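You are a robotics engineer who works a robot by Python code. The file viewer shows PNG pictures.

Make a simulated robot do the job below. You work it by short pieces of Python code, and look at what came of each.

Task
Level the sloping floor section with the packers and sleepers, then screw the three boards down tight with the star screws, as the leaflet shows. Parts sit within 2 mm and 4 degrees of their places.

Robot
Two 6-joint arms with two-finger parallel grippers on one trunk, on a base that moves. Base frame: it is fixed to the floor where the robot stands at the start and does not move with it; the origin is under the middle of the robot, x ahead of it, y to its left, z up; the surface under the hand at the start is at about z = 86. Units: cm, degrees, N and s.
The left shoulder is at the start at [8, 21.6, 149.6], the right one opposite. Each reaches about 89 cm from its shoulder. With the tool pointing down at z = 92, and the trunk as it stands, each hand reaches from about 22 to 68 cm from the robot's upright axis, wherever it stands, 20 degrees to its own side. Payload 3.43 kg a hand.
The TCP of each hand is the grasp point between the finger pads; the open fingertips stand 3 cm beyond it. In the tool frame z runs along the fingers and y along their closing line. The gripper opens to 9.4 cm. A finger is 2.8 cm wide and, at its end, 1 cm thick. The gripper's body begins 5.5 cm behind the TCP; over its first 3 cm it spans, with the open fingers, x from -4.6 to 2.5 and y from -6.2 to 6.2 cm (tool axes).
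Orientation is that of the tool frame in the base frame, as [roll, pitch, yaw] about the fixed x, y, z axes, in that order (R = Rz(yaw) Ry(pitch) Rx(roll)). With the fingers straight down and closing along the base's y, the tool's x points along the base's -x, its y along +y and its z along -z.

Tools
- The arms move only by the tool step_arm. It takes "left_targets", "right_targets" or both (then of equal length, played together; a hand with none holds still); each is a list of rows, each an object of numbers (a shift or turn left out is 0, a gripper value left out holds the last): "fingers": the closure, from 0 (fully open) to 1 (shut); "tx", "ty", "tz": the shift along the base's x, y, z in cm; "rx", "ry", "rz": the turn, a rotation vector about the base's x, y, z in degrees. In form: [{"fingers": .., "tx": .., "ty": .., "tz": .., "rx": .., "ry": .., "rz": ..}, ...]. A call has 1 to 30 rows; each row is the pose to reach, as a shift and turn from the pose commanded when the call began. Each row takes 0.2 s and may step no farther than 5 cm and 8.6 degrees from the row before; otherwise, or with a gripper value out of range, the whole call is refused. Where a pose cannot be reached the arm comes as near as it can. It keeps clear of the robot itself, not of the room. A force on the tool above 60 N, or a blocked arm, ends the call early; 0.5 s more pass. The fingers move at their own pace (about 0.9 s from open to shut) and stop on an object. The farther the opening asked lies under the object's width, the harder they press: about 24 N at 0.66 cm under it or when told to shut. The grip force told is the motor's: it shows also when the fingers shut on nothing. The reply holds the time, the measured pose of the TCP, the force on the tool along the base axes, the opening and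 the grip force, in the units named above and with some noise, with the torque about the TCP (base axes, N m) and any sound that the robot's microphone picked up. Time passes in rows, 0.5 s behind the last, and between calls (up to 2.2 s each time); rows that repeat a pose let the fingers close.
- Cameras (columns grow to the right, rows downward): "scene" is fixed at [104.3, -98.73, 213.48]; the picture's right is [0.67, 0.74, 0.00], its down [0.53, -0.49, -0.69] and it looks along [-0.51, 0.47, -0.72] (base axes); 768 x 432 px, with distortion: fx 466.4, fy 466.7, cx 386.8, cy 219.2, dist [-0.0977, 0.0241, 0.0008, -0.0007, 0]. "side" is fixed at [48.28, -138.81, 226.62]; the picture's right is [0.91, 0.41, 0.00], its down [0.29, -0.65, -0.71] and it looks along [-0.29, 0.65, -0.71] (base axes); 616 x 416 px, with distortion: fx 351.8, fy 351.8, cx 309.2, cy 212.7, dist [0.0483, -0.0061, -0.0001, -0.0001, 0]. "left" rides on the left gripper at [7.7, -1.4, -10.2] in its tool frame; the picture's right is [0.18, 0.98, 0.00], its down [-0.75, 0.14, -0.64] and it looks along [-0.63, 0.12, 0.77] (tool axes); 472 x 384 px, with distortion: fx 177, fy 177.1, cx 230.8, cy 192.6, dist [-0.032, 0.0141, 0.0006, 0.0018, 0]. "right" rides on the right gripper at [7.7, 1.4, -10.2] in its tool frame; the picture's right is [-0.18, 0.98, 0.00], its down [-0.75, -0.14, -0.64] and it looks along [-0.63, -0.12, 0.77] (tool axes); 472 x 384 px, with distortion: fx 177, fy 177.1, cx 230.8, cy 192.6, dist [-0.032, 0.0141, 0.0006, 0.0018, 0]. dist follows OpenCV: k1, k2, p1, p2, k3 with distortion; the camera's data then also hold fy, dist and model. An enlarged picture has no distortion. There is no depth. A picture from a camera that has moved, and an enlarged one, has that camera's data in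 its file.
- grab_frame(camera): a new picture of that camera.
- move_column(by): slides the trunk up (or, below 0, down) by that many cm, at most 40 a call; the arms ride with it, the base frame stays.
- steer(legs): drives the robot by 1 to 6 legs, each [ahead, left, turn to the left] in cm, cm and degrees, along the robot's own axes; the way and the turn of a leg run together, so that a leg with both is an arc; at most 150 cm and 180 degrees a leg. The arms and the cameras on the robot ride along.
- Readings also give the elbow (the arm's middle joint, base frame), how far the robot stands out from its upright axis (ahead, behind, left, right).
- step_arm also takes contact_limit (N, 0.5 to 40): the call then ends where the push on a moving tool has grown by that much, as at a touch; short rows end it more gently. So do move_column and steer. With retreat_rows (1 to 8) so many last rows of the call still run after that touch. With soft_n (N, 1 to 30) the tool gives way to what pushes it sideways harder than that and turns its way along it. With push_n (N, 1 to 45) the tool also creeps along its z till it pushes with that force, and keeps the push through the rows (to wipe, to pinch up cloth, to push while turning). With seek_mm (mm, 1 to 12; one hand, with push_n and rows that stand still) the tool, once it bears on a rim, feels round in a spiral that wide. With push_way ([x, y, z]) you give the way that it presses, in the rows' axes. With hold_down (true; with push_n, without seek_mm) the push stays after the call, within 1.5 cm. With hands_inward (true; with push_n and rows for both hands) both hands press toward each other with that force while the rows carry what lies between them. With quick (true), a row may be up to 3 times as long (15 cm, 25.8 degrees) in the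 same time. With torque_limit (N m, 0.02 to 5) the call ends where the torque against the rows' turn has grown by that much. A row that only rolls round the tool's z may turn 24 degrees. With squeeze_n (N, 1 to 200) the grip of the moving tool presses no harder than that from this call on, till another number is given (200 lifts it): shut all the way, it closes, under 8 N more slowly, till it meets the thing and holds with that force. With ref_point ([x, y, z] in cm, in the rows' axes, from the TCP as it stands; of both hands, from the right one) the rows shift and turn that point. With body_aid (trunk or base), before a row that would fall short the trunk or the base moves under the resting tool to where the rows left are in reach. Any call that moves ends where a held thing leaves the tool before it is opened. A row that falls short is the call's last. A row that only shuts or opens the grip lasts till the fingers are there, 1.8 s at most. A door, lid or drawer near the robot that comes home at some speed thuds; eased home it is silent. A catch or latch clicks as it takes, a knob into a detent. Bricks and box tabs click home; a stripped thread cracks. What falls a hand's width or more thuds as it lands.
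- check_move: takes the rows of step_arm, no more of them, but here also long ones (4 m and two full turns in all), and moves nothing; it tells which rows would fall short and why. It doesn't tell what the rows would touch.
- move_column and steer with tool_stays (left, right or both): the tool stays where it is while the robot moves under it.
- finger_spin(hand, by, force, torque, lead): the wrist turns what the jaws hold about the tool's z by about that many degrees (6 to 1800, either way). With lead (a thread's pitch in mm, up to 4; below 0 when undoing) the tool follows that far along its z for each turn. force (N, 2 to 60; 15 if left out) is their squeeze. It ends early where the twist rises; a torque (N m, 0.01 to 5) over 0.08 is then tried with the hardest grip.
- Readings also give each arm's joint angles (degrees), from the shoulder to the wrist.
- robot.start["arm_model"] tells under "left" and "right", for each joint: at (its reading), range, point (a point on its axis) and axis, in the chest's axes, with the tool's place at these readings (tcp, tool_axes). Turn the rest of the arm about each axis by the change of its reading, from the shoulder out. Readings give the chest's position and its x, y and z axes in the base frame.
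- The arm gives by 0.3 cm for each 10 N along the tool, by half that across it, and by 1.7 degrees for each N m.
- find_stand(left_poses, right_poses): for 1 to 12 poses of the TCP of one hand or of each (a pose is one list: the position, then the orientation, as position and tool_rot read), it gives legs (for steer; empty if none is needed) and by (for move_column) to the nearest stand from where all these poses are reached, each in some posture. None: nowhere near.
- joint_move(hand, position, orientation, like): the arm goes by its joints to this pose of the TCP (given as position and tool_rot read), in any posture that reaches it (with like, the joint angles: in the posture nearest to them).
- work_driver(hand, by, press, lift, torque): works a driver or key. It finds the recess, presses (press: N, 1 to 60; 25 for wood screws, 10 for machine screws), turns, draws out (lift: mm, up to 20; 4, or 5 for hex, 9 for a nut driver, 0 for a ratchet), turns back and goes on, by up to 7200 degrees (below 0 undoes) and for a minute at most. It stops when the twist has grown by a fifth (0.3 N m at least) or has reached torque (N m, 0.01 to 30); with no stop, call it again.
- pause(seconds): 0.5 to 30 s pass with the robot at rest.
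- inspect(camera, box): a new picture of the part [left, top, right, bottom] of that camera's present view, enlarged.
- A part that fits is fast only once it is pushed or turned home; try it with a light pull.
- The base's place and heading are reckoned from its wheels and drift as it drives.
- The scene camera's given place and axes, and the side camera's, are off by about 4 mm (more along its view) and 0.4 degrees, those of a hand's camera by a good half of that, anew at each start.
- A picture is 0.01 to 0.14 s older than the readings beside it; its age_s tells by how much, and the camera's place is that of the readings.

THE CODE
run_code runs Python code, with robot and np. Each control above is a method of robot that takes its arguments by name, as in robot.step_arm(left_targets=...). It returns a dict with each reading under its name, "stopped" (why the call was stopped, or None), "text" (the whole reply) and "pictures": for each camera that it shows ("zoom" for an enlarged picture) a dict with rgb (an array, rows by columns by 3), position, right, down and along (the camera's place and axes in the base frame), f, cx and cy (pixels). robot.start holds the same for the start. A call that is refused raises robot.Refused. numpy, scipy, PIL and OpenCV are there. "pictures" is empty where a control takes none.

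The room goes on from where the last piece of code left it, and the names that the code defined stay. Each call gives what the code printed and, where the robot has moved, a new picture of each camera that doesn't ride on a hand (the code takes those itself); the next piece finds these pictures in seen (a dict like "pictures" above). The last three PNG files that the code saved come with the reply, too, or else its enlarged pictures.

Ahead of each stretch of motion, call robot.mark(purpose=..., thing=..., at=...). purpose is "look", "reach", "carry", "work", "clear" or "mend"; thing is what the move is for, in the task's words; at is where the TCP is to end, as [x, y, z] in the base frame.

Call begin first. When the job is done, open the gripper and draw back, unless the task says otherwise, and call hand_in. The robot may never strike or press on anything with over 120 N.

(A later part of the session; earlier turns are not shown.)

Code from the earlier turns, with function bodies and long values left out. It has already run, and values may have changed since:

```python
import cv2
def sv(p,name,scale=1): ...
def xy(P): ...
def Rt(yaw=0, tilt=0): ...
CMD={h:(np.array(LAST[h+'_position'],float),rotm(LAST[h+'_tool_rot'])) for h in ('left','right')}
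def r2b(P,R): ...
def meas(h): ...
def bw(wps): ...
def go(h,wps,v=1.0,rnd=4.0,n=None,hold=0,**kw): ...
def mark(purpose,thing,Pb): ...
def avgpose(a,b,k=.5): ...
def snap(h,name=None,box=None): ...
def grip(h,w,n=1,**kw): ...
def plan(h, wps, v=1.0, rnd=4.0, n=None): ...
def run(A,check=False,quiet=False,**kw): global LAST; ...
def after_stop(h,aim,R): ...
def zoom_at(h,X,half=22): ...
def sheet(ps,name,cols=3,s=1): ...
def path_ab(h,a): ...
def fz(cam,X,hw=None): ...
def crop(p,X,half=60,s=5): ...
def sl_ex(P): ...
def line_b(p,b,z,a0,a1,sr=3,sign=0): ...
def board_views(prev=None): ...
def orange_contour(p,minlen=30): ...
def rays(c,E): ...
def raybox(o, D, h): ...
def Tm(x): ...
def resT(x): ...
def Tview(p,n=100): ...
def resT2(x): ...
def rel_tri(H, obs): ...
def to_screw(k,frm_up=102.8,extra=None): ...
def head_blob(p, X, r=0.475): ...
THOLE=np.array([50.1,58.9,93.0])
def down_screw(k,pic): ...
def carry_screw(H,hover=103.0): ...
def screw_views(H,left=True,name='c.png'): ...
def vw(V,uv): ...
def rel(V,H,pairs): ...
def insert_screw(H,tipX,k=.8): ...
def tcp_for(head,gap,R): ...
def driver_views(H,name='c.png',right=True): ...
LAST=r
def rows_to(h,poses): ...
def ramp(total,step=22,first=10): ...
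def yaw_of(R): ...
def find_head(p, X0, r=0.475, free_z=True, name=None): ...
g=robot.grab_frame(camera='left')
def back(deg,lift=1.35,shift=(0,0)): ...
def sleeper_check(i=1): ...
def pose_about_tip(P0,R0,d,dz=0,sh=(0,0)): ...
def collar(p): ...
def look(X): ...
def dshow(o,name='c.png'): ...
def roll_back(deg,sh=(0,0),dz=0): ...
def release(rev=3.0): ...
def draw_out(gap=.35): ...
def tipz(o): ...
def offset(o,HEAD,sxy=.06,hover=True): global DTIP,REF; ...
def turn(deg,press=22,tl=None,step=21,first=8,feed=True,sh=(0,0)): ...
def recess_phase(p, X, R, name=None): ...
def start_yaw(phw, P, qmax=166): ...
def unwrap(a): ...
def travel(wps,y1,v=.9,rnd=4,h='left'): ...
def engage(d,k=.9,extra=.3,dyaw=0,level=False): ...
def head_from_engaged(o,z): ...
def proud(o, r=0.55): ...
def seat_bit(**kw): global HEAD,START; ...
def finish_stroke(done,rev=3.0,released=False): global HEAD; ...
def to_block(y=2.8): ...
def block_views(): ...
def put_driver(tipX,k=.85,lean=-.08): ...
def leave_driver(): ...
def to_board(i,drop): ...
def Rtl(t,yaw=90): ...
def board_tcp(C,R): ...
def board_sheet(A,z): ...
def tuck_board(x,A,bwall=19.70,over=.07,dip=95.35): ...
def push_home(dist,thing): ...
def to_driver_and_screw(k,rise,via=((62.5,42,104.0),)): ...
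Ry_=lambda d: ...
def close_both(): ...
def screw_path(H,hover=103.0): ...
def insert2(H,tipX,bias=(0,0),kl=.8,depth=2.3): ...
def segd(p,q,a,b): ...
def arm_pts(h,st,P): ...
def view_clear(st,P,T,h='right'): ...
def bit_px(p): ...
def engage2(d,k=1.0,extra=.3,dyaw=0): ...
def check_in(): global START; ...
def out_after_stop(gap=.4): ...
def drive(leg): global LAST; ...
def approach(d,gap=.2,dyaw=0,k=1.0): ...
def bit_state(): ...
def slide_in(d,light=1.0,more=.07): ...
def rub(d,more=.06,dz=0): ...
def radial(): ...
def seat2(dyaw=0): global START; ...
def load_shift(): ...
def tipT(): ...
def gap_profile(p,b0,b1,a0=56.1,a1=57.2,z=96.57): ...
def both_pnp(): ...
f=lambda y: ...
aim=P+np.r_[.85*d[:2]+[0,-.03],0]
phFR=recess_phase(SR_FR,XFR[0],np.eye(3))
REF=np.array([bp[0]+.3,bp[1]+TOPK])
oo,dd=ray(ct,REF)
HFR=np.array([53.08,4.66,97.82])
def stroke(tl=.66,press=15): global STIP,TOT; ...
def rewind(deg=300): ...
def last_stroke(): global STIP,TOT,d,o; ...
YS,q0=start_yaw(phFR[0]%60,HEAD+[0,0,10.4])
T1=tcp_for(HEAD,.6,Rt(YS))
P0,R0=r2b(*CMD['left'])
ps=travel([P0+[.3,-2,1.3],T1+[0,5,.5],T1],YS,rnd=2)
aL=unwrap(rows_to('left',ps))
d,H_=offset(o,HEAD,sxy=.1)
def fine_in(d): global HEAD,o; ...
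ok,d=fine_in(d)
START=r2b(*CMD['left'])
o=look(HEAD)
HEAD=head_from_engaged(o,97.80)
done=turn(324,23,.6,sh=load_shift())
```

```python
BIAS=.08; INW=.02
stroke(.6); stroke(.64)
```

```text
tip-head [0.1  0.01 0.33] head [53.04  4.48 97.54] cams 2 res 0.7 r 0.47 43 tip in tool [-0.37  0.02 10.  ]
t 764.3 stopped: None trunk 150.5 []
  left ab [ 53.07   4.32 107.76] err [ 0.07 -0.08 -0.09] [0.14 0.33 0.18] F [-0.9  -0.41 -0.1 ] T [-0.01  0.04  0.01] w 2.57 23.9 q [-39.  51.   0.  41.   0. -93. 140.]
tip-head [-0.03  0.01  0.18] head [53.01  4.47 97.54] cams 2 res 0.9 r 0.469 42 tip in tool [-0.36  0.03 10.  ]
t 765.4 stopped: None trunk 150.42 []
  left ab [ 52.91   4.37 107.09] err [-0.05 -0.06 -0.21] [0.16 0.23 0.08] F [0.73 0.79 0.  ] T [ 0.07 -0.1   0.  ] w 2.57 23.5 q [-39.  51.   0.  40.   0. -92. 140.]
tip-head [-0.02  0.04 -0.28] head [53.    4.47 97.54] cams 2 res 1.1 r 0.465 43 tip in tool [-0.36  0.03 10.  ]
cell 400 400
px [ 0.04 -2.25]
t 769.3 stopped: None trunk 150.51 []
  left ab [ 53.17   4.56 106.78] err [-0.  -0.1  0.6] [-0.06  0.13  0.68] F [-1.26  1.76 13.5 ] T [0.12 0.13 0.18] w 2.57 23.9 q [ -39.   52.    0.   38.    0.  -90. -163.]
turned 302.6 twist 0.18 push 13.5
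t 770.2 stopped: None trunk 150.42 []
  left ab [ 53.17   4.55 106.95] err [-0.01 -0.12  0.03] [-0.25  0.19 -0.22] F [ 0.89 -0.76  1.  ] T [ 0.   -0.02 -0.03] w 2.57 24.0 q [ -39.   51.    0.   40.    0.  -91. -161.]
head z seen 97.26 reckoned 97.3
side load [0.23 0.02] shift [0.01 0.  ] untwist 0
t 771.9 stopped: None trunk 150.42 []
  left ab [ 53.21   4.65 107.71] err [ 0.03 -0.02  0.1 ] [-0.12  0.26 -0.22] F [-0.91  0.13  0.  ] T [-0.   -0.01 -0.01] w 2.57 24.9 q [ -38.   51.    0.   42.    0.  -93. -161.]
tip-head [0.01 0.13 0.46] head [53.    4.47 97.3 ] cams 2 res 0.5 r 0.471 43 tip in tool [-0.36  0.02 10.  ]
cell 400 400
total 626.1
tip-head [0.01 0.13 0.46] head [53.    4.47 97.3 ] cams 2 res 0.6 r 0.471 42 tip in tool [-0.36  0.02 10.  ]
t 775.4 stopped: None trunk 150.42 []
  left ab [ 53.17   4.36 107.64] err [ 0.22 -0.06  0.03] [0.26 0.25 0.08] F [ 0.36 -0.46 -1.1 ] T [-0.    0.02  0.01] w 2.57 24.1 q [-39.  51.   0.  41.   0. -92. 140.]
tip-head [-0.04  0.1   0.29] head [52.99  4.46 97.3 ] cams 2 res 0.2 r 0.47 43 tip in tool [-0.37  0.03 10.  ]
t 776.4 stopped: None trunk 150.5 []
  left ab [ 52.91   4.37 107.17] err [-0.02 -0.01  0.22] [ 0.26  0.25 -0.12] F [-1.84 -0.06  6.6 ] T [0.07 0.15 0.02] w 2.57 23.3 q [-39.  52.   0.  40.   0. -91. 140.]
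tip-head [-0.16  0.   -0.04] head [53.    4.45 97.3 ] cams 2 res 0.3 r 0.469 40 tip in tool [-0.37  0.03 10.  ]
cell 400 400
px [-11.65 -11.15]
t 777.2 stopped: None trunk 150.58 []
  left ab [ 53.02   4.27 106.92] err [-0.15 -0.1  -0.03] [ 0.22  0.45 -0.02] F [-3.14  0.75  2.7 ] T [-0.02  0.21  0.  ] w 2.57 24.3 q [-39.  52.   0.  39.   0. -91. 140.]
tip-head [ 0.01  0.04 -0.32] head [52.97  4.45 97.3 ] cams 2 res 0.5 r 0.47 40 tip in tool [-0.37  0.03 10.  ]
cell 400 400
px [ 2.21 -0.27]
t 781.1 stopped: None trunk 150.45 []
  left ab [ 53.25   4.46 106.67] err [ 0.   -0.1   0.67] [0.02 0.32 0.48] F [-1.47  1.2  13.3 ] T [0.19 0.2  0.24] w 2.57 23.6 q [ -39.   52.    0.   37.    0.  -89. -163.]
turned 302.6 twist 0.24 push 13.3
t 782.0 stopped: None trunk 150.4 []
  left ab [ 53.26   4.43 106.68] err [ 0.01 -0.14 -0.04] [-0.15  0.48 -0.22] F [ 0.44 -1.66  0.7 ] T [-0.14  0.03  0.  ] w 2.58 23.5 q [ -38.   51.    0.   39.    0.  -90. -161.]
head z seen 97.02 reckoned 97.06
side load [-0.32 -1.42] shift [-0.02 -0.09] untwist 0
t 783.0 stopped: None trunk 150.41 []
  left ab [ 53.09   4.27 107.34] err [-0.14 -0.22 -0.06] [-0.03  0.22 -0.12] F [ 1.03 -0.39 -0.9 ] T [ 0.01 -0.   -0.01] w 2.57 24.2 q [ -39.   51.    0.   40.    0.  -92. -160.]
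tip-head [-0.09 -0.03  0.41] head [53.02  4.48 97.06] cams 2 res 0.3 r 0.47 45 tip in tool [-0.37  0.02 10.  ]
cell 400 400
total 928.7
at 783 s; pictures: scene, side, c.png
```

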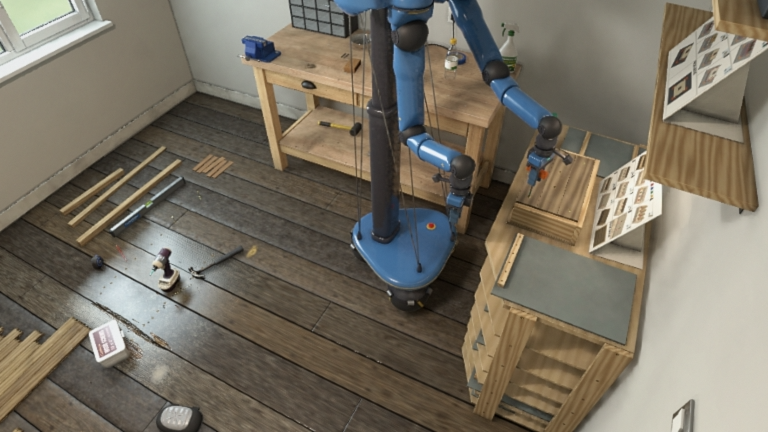

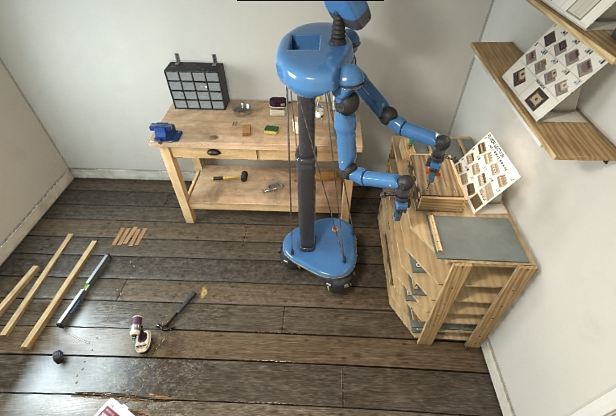

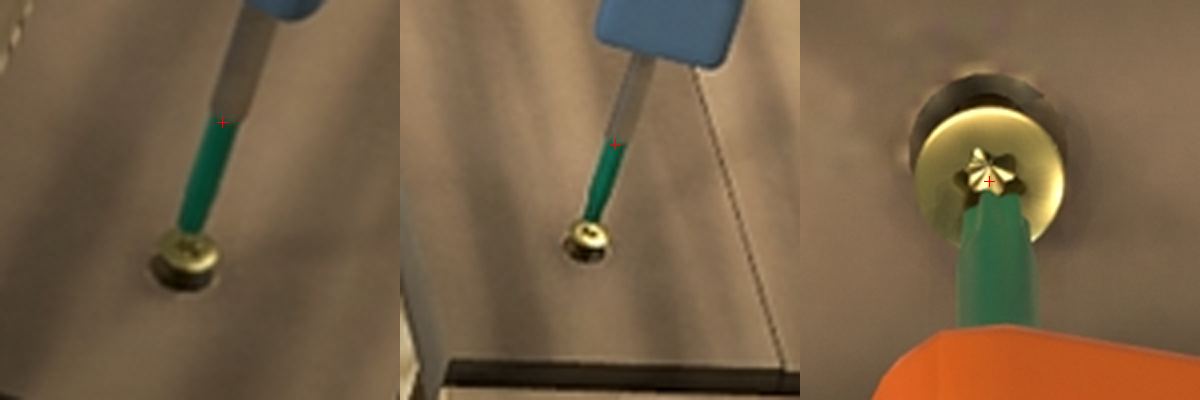

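```python
BIAS=.03; START=(START[0]+[-.1,.02,0],START[1])
stroke(.68); stroke(.72)
```

```text
tip-head [-0.09 -0.03  0.41] head [53.03  4.48 97.06] cams 2 res 0.3 r 0.469 45 tip in tool [-0.37  0.02 10.  ]
t 786.4 stopped: None trunk 150.41 []
  left ab [ 53.03   4.37 107.37] err [-0.02 -0.02 -0.03] [-0.04  0.2  -0.22] F [-0.06  0.98 -0.8 ] T [ 0.02  0.02 -0.01] w 2.57 23.9 q [-39.  51.   0.  41.   0. -92. 140.]
tip-head [ 0.05 -0.01  0.36] head [53.    4.47 97.06] cams 2 res 0.2 r 0.47 44 tip in tool [-0.37  0.03 10.  ]
t 787.6 stopped: None trunk 150.42 []
  left ab [ 53.     4.36 106.58] err [ 0.02 -0.05 -0.09] [ 0.   -0.   -0.12] F [ 2.4  -1.01  0.7 ] T [-0.1  -0.13 -0.01] w 2.57 23.9 q [-39.  51.   0.  40.   0. -91. 140.]
tip-head [-0.01  0.03 -0.32] head [53.    4.47 97.06] cams 2 res 0.2 r 0.469 43 tip in tool [-0.37  0.03 10.  ]
cell 400 400
px [ 0.08 -0.66]
t 791.5 stopped: None trunk 150.52 []
  left ab [ 53.05   4.45 106.38] err [-0.14 -0.12  0.78] [-0.17 -0.15  0.58] F [ 0.04  0.95 15.9 ] T [0.1  0.1  0.36] w 2.58 23.9 q [ -39.   52.    0.   38.    0.  -89. -163.]
turned 302.4 twist 0.36 push 15.9
t 792.2 stopped: None trunk 150.51 []
  left ab [ 53.32   4.47 106.34] err [ 0.12 -0.12 -0.14] [-0.03  0.22 -0.32] F [-0.06  0.98  1.1 ] T [ 0.01 -0.05 -0.03] w 2.58 24.0 q [ -39.   51.    0.   39.    0.  -90. -161.]
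head z seen 96.77 reckoned 96.82
side load [0.49 0.14] shift [0.03 0.01] untwist 0
t 793.0 stopped: None trunk 150.53 []
  left ab [ 53.17   4.58 107.19] err [-0.06 -0.02  0.01] [-0.16  0.16 -0.32] F [-1.02 -0.15  0.8 ] T [-0.01  0.03  0.01] w 2.58 24.4 q [ -39.   51.    0.   41.    0.  -92. -161.]
tip-head [-0.01  0.01  0.4 ] head [53.03  4.49 96.82] cams 2 res 1.6 r 0.472 45 tip in tool [-0.37  0.02 10.  ]
cell 400 400
total 1231.1
tip-head [-0.01  0.01  0.4 ] head [53.03  4.49 96.82] cams 2 res 1.5 r 0.472 45 tip in tool [-0.37  0.02 10.  ]
t 796.4 stopped: None trunk 150.53 []
  left ab [ 52.97   4.47 107.23] err [0.   0.06 0.05] [ 0.53  0.41 -0.22] F [ 0.13  0.06 -1.7 ] T [-0.01  0.    0.02] w 2.58 24.1 q [-39.  51.   0.  40.  -0. -92. 140.]
tip-head [-0.06  0.11  0.38] head [53.    4.49 96.82] cams 2 res 1.2 r 0.471 46 tip in tool [-0.36  0.03 10.  ]
t 797.4 stopped: None trunk 150.6 []
  left ab [ 52.91   4.27 106.33] err [-0.09 -0.05 -0.1 ] [0.57 0.21 0.18] F [-0.02  1.08  1.  ] T [ 0.13 -0.03  0.01] w 2.57 24.6 q [-39.  52.   0.  37.  -0. -89. 140.]
tip-head [-0.01  0.02 -0.18] head [53.01  4.49 96.82] cams 2 res 1.0 r 0.466 44 tip in tool [-0.36  0.03 10.  ]
cell 400 400
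px [-0.17 -3.53]
t 801.7 stopped: None trunk 150.51 []
  left ab [ 53.11   4.42 106.15] err [-0.07 -0.15  0.78] [0.17 0.15 1.08] F [-1.26  0.9  14.6 ] T [0.18 0.13 0.43] w 2.58 23.6 q [ -39.   53.    0.   35.    0.  -88. -162.]
turned 302.6 twist 0.43 push 14.6
t 802.4 stopped: None trunk 150.56 []
  left ab [ 53.13   4.41 106.16] err [-0.04 -0.18 -0.01] [-0.06  0.13  0.08] F [1.63 0.35 2.7 ] T [ 0.05 -0.09  0.04] w 2.58 23.8 q [ -39.   52.    0.   37.    0.  -89. -160.]
head z seen 96.53 reckoned 96.58
side load [0.97 0.52] shift [0.06 0.03] untwist 0
t 803.2 stopped: None trunk 150.57 []
  left ab [ 53.12   4.48 106.9 ] err [-0.12 -0.14 -0.07] [ 0.04  0.41 -0.12] F [-0.9  -1.26 -1.7 ] T [ 0.03 -0.   -0.01] w 2.58 24.2 q [ -39.   52.    0.   39.    0.  -91. -160.]
tip-head [-0.04  0.02  0.43] head [53.03  4.48 96.58] cams 2 res 1.1 r 0.472 46 tip in tool [-0.43 -0.02 10.  ]
cell 400 400
total 1533.6999999999998
at 803 s; pictures: scene, side, c.png
```

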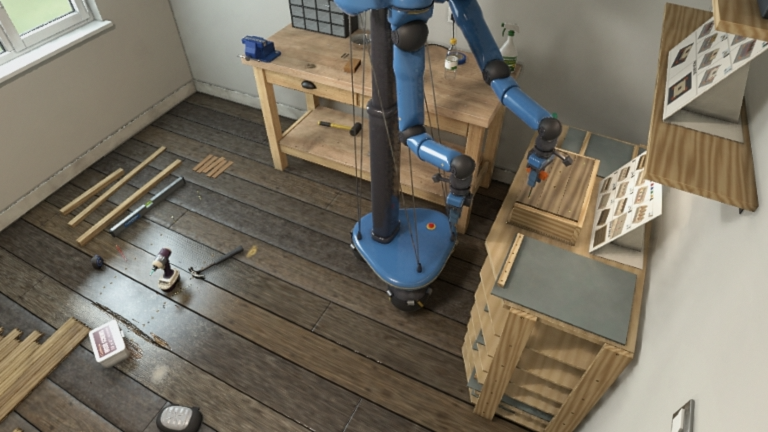

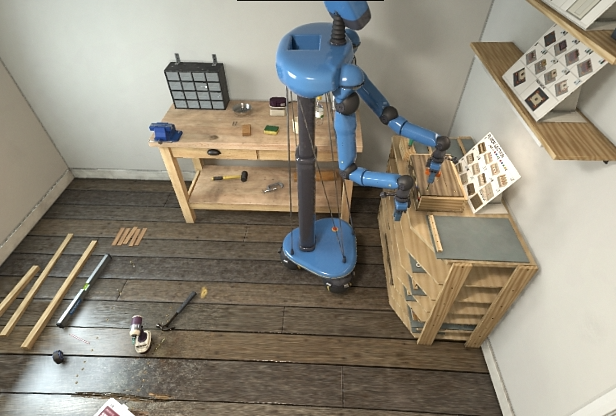

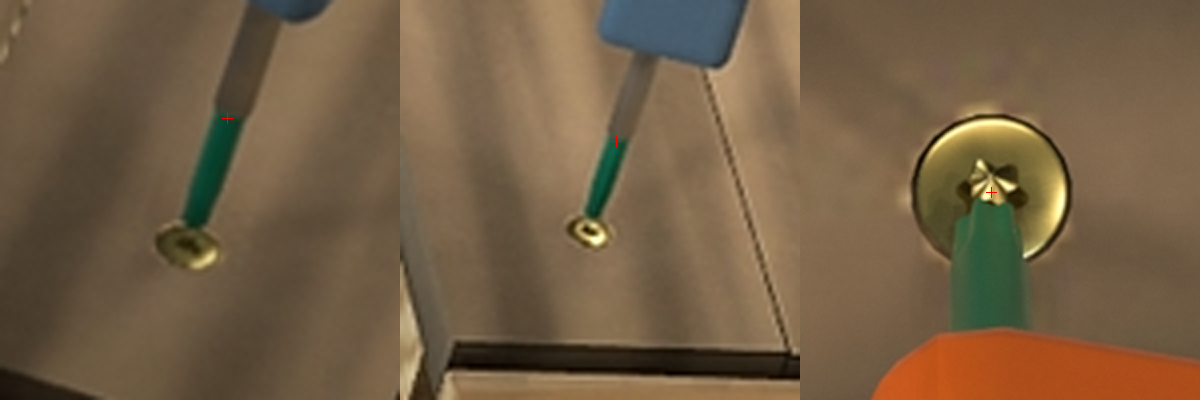

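```python
last_stroke()
```

```text
tip-head [-0.04  0.02  0.43] head [53.03  4.48 96.58] cams 2 res 1.0 r 0.472 46 tip in tool [-0.43 -0.02 10.  ]
t 806.7 stopped: None trunk 150.57 []
  left ab [ 52.97   4.3  106.98] err [0.   0.06 0.01] [ 0.34  0.37 -0.32] F [-0.21  0.29 -0.6 ] T [0.05 0.01 0.02] w 2.58 24.2 q [-39.  52.   0.  39.   0. -91. 140.]
tip-head [-0.05 -0.03  0.41] head [53.01  4.47 96.58] cams 2 res 1.3 r 0.473 45 tip in tool [-0.44  0.   10.  ]
t 807.6 stopped: None trunk 150.58 []
  left ab [ 53.07   4.35 106.23] err [0.07 0.06 0.04] [0.22 0.45 0.18] F [-0.49  0.4   0.7 ] T [0.07 0.08 0.  ] w 2.58 24.5 q [-39.  52.   0.  36.   0. -89. 140.]
tip-head [-0.02  0.04 -0.31] head [53.01  4.47 96.58] cams 2 res 1.1 r 0.471 43 tip in tool [-0.44  0.   10.  ]
cell 400 400
px [ 0.08 -1.64]
t 812.1 stopped: stopped in row 17 (left hand): the torque grew by the amount asked; the commanded pose is now the measured one trunk 150.55 ['stopped in row 17 (left hand): the torque grew by the amount asked; the commanded pose is now the measured one']
  left ab [ 52.7    4.64 106.19] err [0. 0. 0.] [0. 0. 0.] F [-1.22  0.46  2.7 ] T [0.11 0.06 0.07] w 2.58 24.6 q [-39.  50.   0.  41.  -0. -90.  29.]
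turned 110.9 twist 0.07 push 2.7
1644.6 stopped in row 17 (left hand): the torque grew by the amount asked; the commanded pose is now the measured one
[-0.56  1.07] [-0.03  0.06] 0.48999999999999994
t 813.3 stopped: None trunk 150.57 []
  left ab [ 52.7    4.43 106.9 ] err [ 0.03 -0.27 -0.19] [-0.02 -0.1  -0.49] F [ 0.25 -0.2  -1.7 ] T [ 0.02 -0.01  0.  ] w 2.58 24.0 q [-39.  50.   0.  42.  -0. -92.  29.]
tip-head [ 0.12 -0.17  0.61] head [52.96  4.49 96.48] cams 2 res 0.9 r 0.455 40 tip in tool [-0.39  0.09 10.  ]
cell 400 400
[53.07  4.38 97.03] [ 52.67   4.7  107.09] (np.float64(248.15), 167.0)
at 813 s; pictures: scene, side, c.png
```

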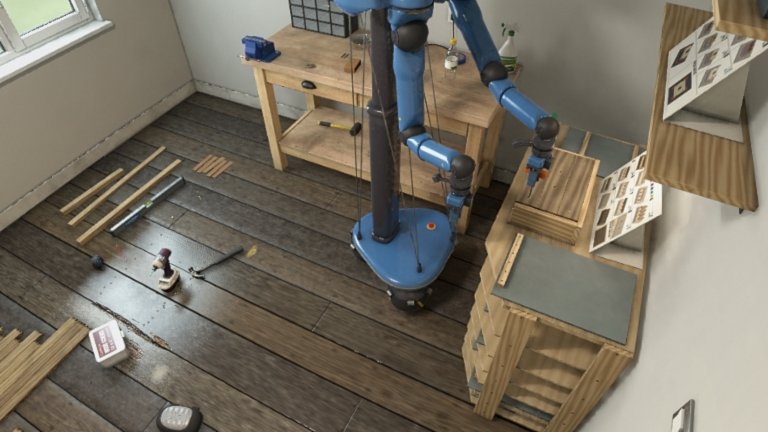

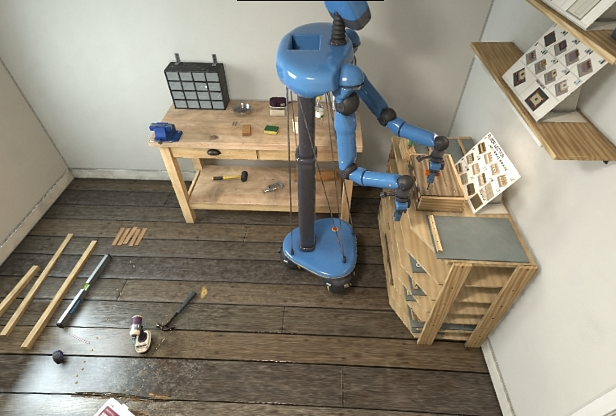

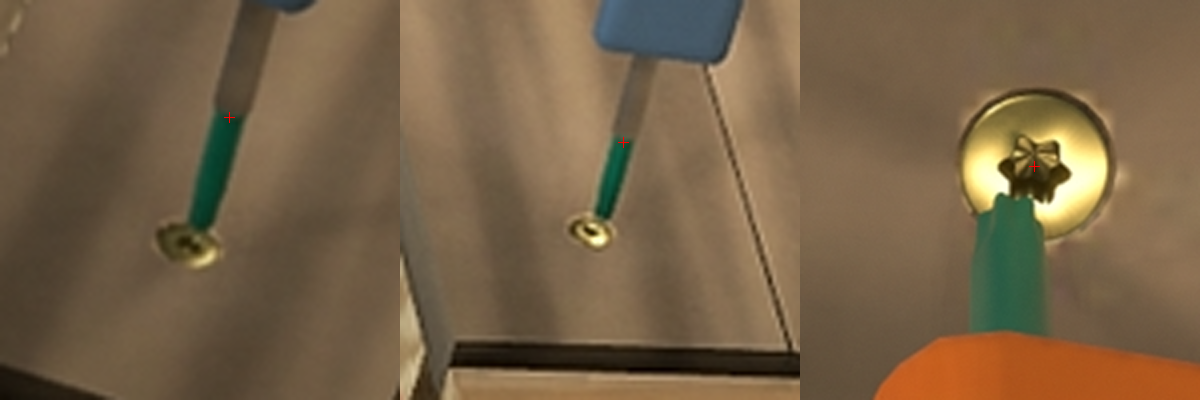

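```python
DTIP=np.array([-.36,.07,9.92]); CMD['left']=avgpose(CMD['left'],meas('left'),.5)
T1=tcp_for(THOLE+[-.05,-.08,0],.9,Rt(2.8)); P0,_=r2b(*CMD['left'])
wps=[P0+[.6,3,1.0],(58.5,40,108.0),(60,53,106.5),(56,58.9,104.8),T1]
ps=travel(wps,2.8,1.0,3); aL=unwrap(rows_to('left',ps)); pl=np.array([p for p,_ in ps]); print(len(aL),np.round(pl,1).tolist(),np.hypot(pl[:,0]-50.63,pl[:,1]-49.9).min())
mark('carry','star driver',(50.1,58.9,96.3))
assert run({'left':aL},check=True); run({'left':aL})
V=block_views()
```

```text
16 [[53.0, 6.1, 107.5], [53.6, 9.3, 108.0], [54.3, 13.9, 108.0], [55.0, 18.5, 108.0], [55.8, 23.1, 108.0], [56.5, 27.7, 108.0], [57.3, 32.3, 108.0], [58.0, 36.9, 108.0], [58.7, 41.5, 107.8], [59.2, 46.0, 107.3], [59.7, 50.6, 106.8], [58.6, 55.0, 105.9], [55.6, 58.3, 104.8], [52.3, 58.8, 104.2], [50.3, 58.7, 103.9], [49.7, 58.7, 103.8]] 8.855155530419312
t 817.1 stopped: None trunk 150.57 []
  left ab [ 49.65  58.8  103.53] err [-0.05  0.06 -0.29] [-0.29 -0.11  0.08] F [ 0.55  0.33 -0.3 ] T [-0.01  0.    0.  ] w 2.58 24.7 q [  19.   20.    0.   88.    0. -108.  -16.]
cell 600 600
bit (np.float64(248.25), 166.0)
at 817 s; pictures: scene, side, b.png
```

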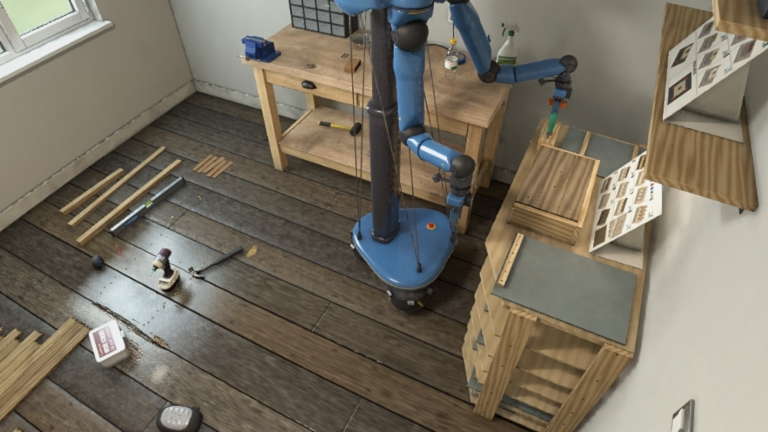

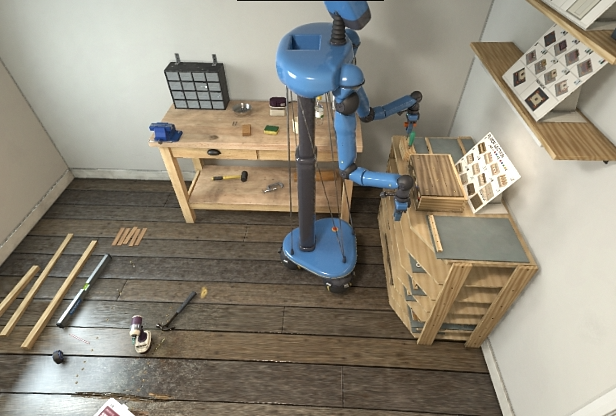

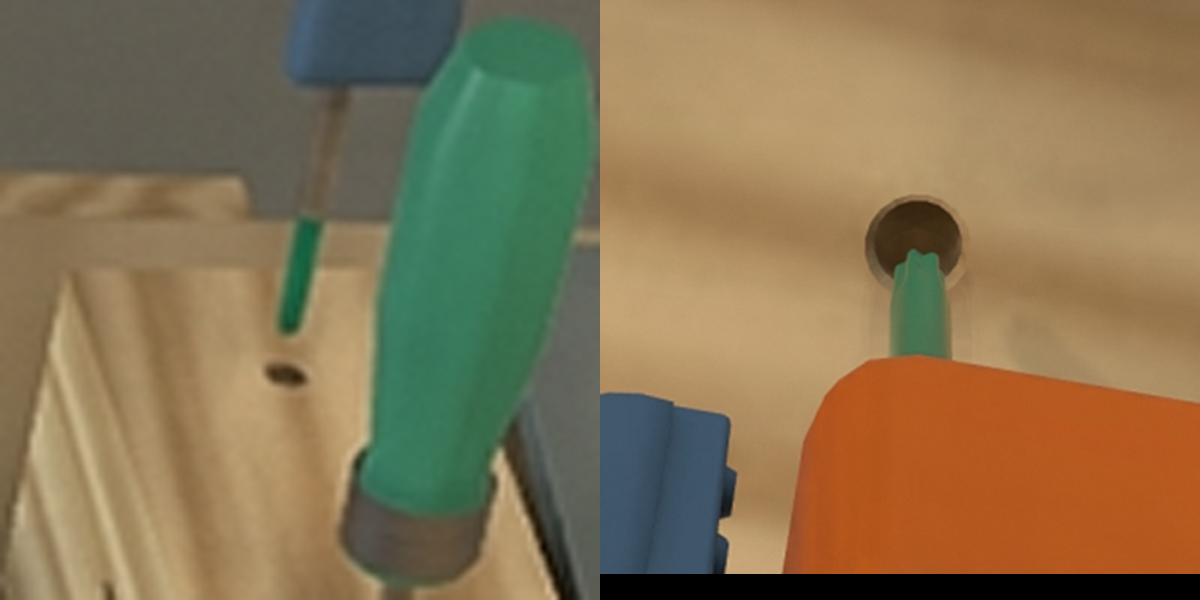

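```python
tipX=rel(V,THOLE,[((286,375),(289,330)),((917,246),(922,268))])
assert np.abs(tipX-THOLE)[:2].max()<.4
P0,R0=r2b(*CMD['left']); d=THOLE-tipX; aim=P0+np.r_[.8*d[:2],0]; h=-d[2]; drop=tipX[2]-86.5
go('left',[(aim+[0,0,-h*.35],R0),(aim+[0,0,-h-.3],R0),(aim+[.08,0,-drop],R0)],rnd=.15,n=12,contact_limit=7)
if LAST['stopped']: after_stop('left',aim,R0)
Dz=fz('side',(50.1,58.9,96)); sv(crop(Dz,(50.1,58.9,96),60),'a.png',4)
```

```text
side hole seen at [50.07 58.85]; left hole seen at [50.03 58.83]; 
tip-hole [-0.2  -0.01  0.96] res [-0.7  0.2 -0.   0.1]
t 820.6 stopped: None trunk 150.58 []
  left ab [49.84 58.71 96.24] err [-0.09 -0.02 -0.12] [-0.19 -0.11  0.08] F [ 0.21 -0.29  1.5 ] T [ 0.04  0.09 -0.01] w 2.58 24.1 q [ 19.  20.   0.  75.   0. -95. -16.]
at 821 s; pictures: scene, side, a.png
```

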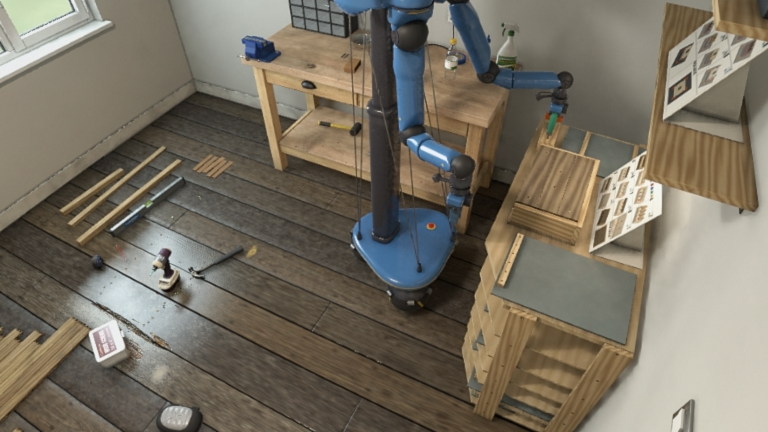

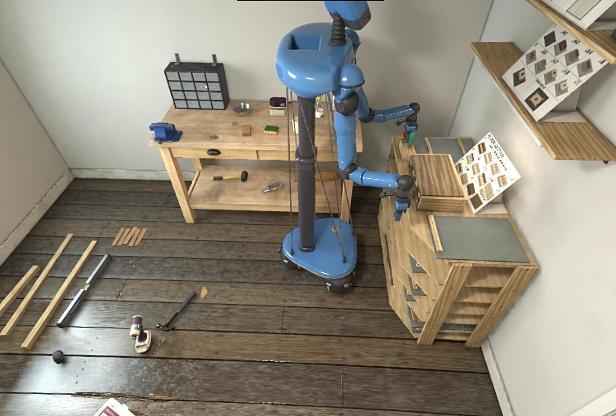

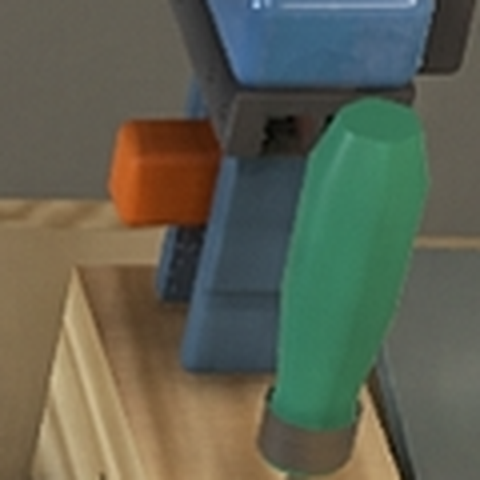

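```python
S1=fz('scene',(60,19,95)); D1=fz('side',(57,19,93)); sv(S1,'a.png',1.7); sv(D1,'b.png',2)
for nm,a0,a1 in [('front',50.5,56),('middle',57.5,63.5),('back',65,71)]: print(nm,'R end',line_b(S1,.68,96.57,a0,a1),'L end',line_b(D1,38.75,96.58,a0,a1))
for b0,b1 in [(1.5,4),(15,17),(33,37)]: print(b0,gap_profile(S1,b0,b1),gap_profile(S1,b0,b1,63.8,64.9))
SCR=[(53.0,4.6),(52.95,34.6),(60.55,14.6),(60.5,24.6),(68.15,4.6),(68.05,34.6)]
sheet([dict(rgb=cv2.resize(crop(S1,(a_,b_,96.55),16)['rgb'],None,fx=8,fy=8,interpolation=cv2.INTER_CUBIC)) for a_,b_ in SCR],'c.png',3,1)
```

```text
front R end (np.float64(0.683), np.float64(0.005), 25) L end (np.float64(38.695), np.float64(0.025), 25)
middle R end (np.float64(0.655), np.float64(0.009), 25) L end (np.float64(38.685), np.float64(0.027), 25)
back R end (np.float64(0.679), np.float64(0.009), 20) L end (np.float64(38.7), np.float64(0.036), 25)
1.5 (np.float64(56.74), np.float64(56.86), 47, 93) (np.float64(64.36), np.float64(64.5), 43, 119)
15 (np.float64(56.7), np.float64(56.82), 67, 84) (np.float64(64.32), np.float64(64.46), 61, 128)
33 (np.float64(56.24), np.float64(56.76), 79, 82) (np.float64(64.22), np.float64(64.32), 68, 90)
cell 300 300
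at 821 s; pictures: a.png, b.png, c.png
```

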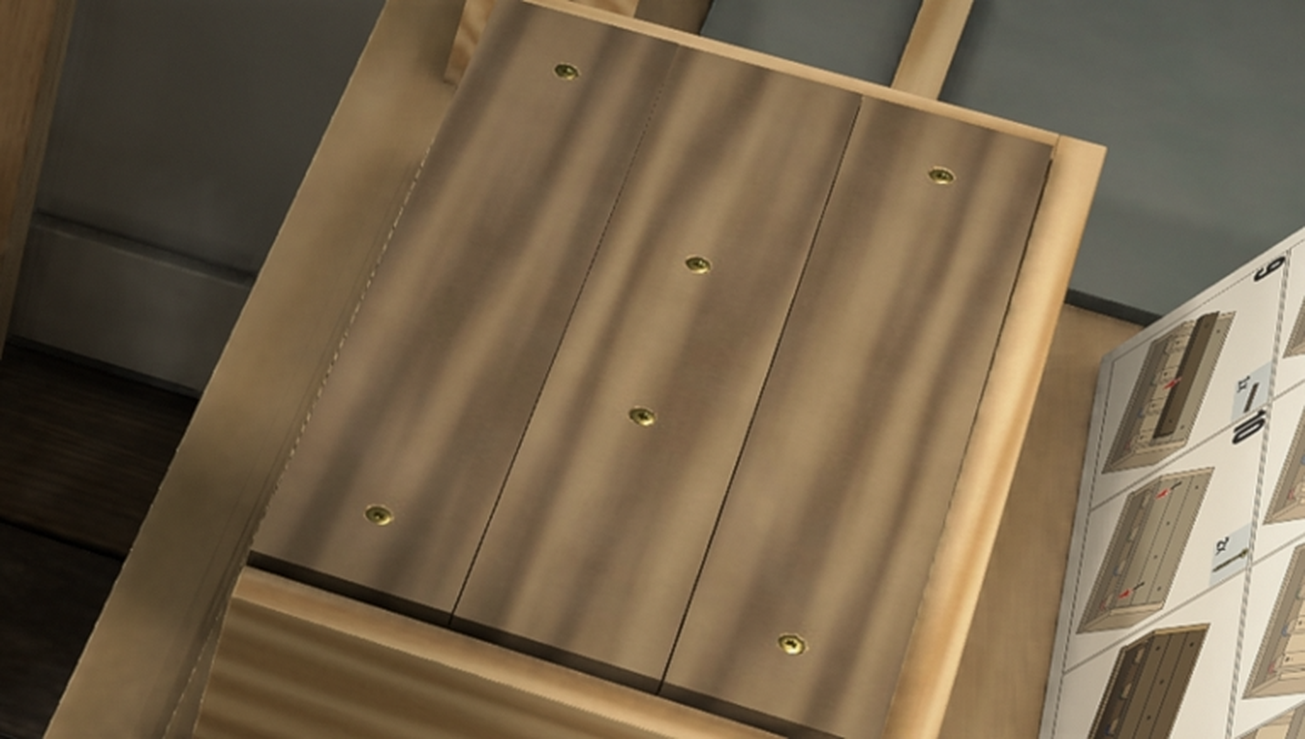

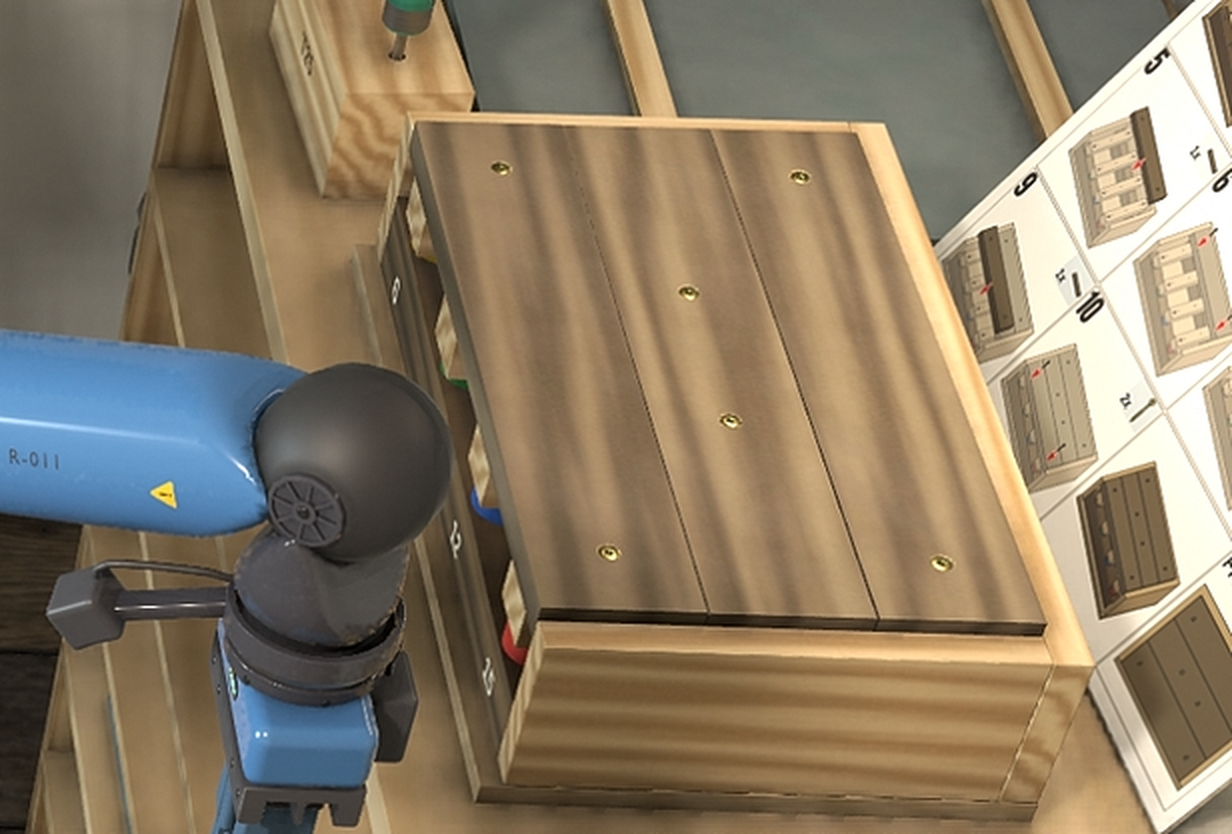

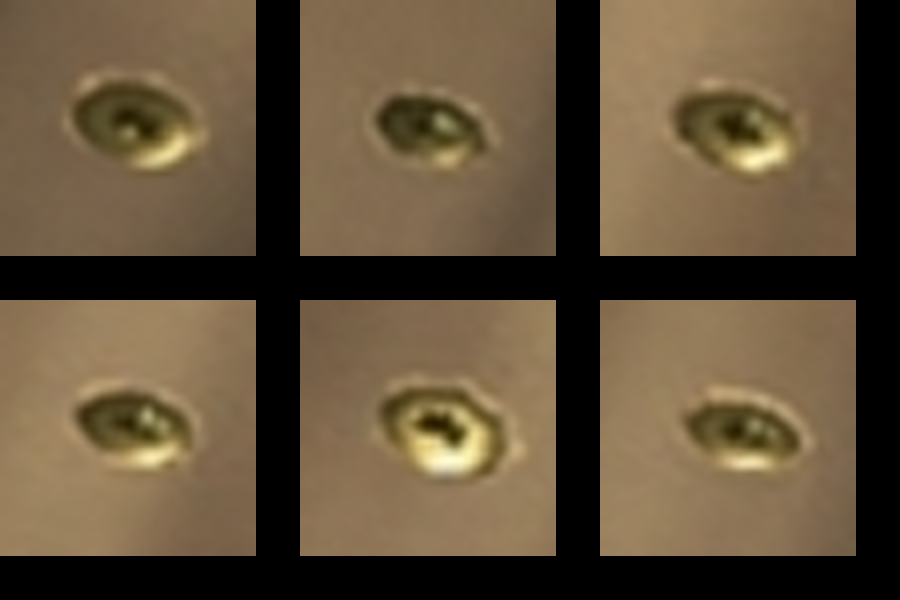

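```python
mark('clear','star driver',(35,56,103.3))
grip('left',5.0,n=1)
P,R=r2b(*CMD['left'])
aL=plan('left',bw([((P[0],P[1],103.4),R),((41,58.7,103.5),R),((35,56,103.3),R,9.4)]),1.0,2.5)
aR=np.array([np.r_[CMD['right'][0],0,0,0,0.0]]*len(aL))
print(np.round([p for p,_ in path_ab('left',aL)],1).tolist(),aL[:,6])
assert run({'left':aL,'right':aR},check=True); run({'left':aL,'right':aR})
Dz=fz('side',(50.1,56,97)); sv(Dz,'a.png',1.6); S1=fz('scene',(60,19,95)); sv(S1,'b.png',1.5)
pl=snap('left'); sv(pl,'c.png',2)
```

```text
t 821.4 stopped: None trunk 150.57 []
  left ab [49.99 58.71 96.05] err [ 0.05 -0.03 -0.31] [-0.19 -0.11  0.08] F [-0.45  0.04  1.44] T [-0.    0.02 -0.01] w 4.99 0.1 q [ 19.  20.   0.  75.   0. -95. -16.]
[[49.9, 58.7, 97.8], [49.9, 58.7, 100.6], [47.7, 58.7, 103.4], [43.7, 58.7, 103.5], [39.8, 58.1, 103.5], [37.1, 56.9, 103.4], [35.5, 56.2, 103.3], [35.0, 56.0, 103.3]] [0.47 0.47 0.47 0.47 0.47 0.   0.   0.  ]
t 823.6 stopped: None trunk 150.57 []
  left ab [ 35.12  55.97 103.12] err [ 0.12 -0.03 -0.18] [-0.   -0.    0.08] F [ 0.6  -0.12  0.4 ] T [-0.   -0.01  0.01] w 9.37 0.1 q [  22.   -2.    0.  116.    0. -114.  -19.]
  right ab [ 32.92 -19.99 101.39] err [-0.08  0.01 -0.11] [0.2  0.3  0.28] F [0.71 0.48 0.2 ] T [ 0.   -0.02 -0.01] w 9.39 0.0 q [  36.    1.    0.  110.    0. -111.  -36.]
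at 824 s; pictures: scene, side, a.png, b.png, c.png
```

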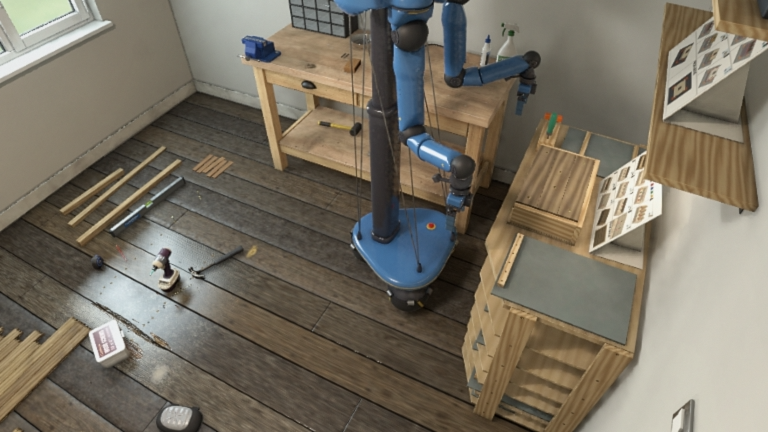

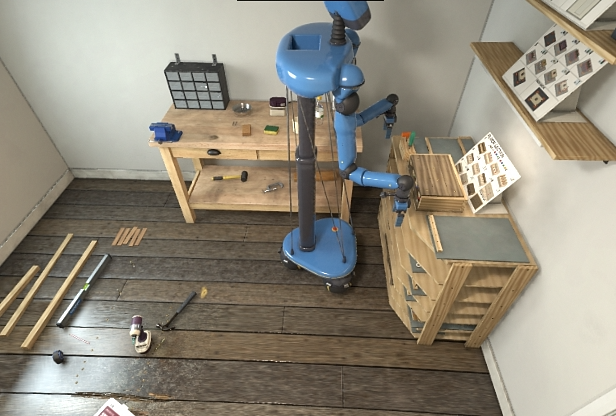

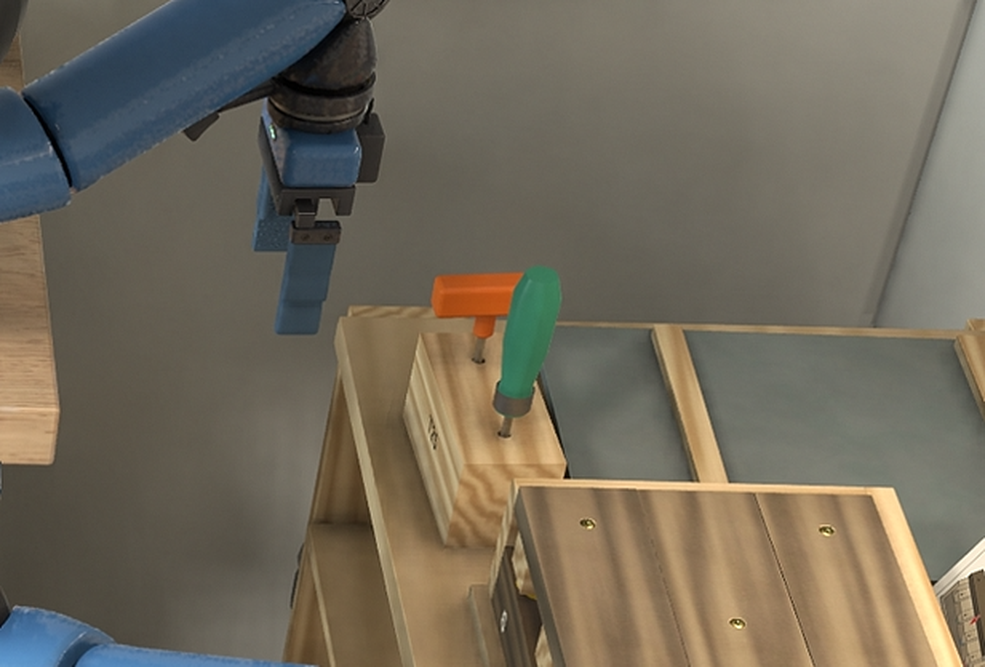

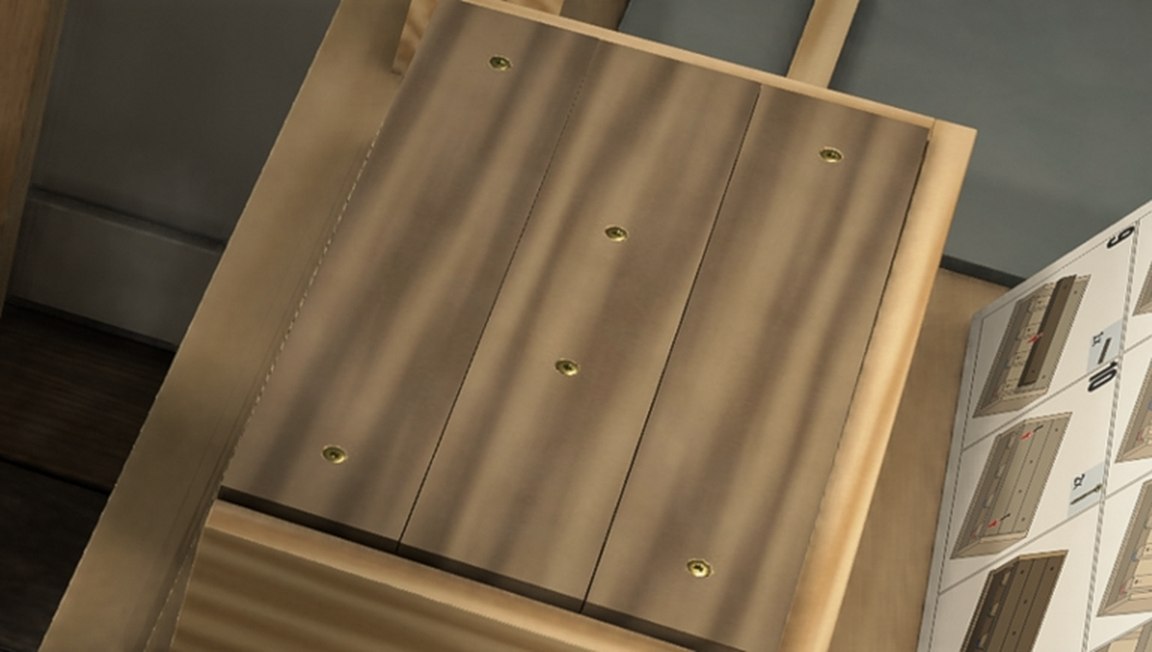

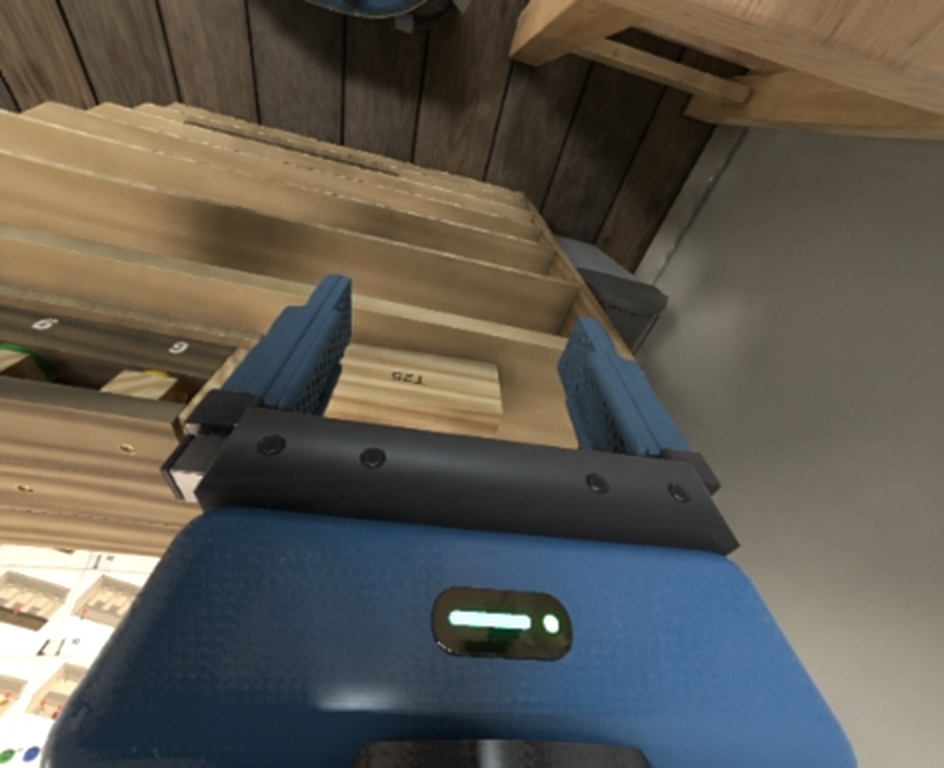

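```python
zs=[]
for h,b in [('left',34.6),('left',26),('right',4.6),('right',14.6)]:
    z=zoom_at(h,xy((49.4,b,92.8)),26)
    if z is not None: zs.append(z)
sheet(zs,'a.png',2,1.4); print(len(zs))
```

```text
cell 700 600
3
at 824 s; pictures: a.png
```

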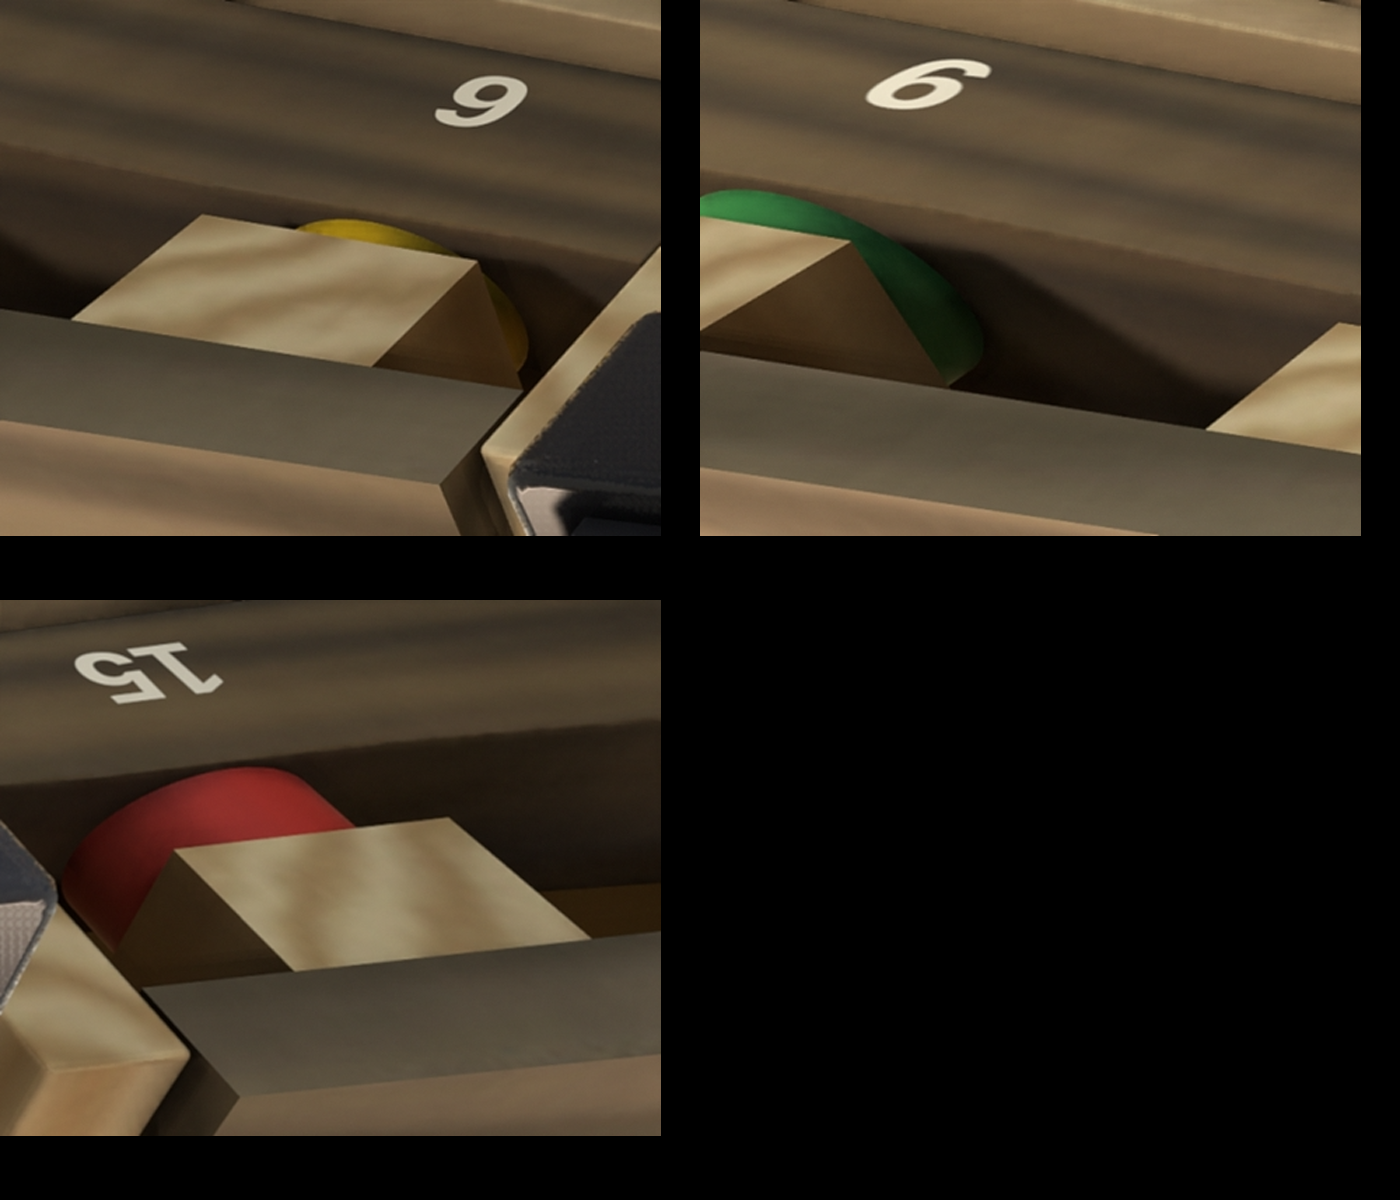

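Request:
hand_in()

```text
Handed in.
```

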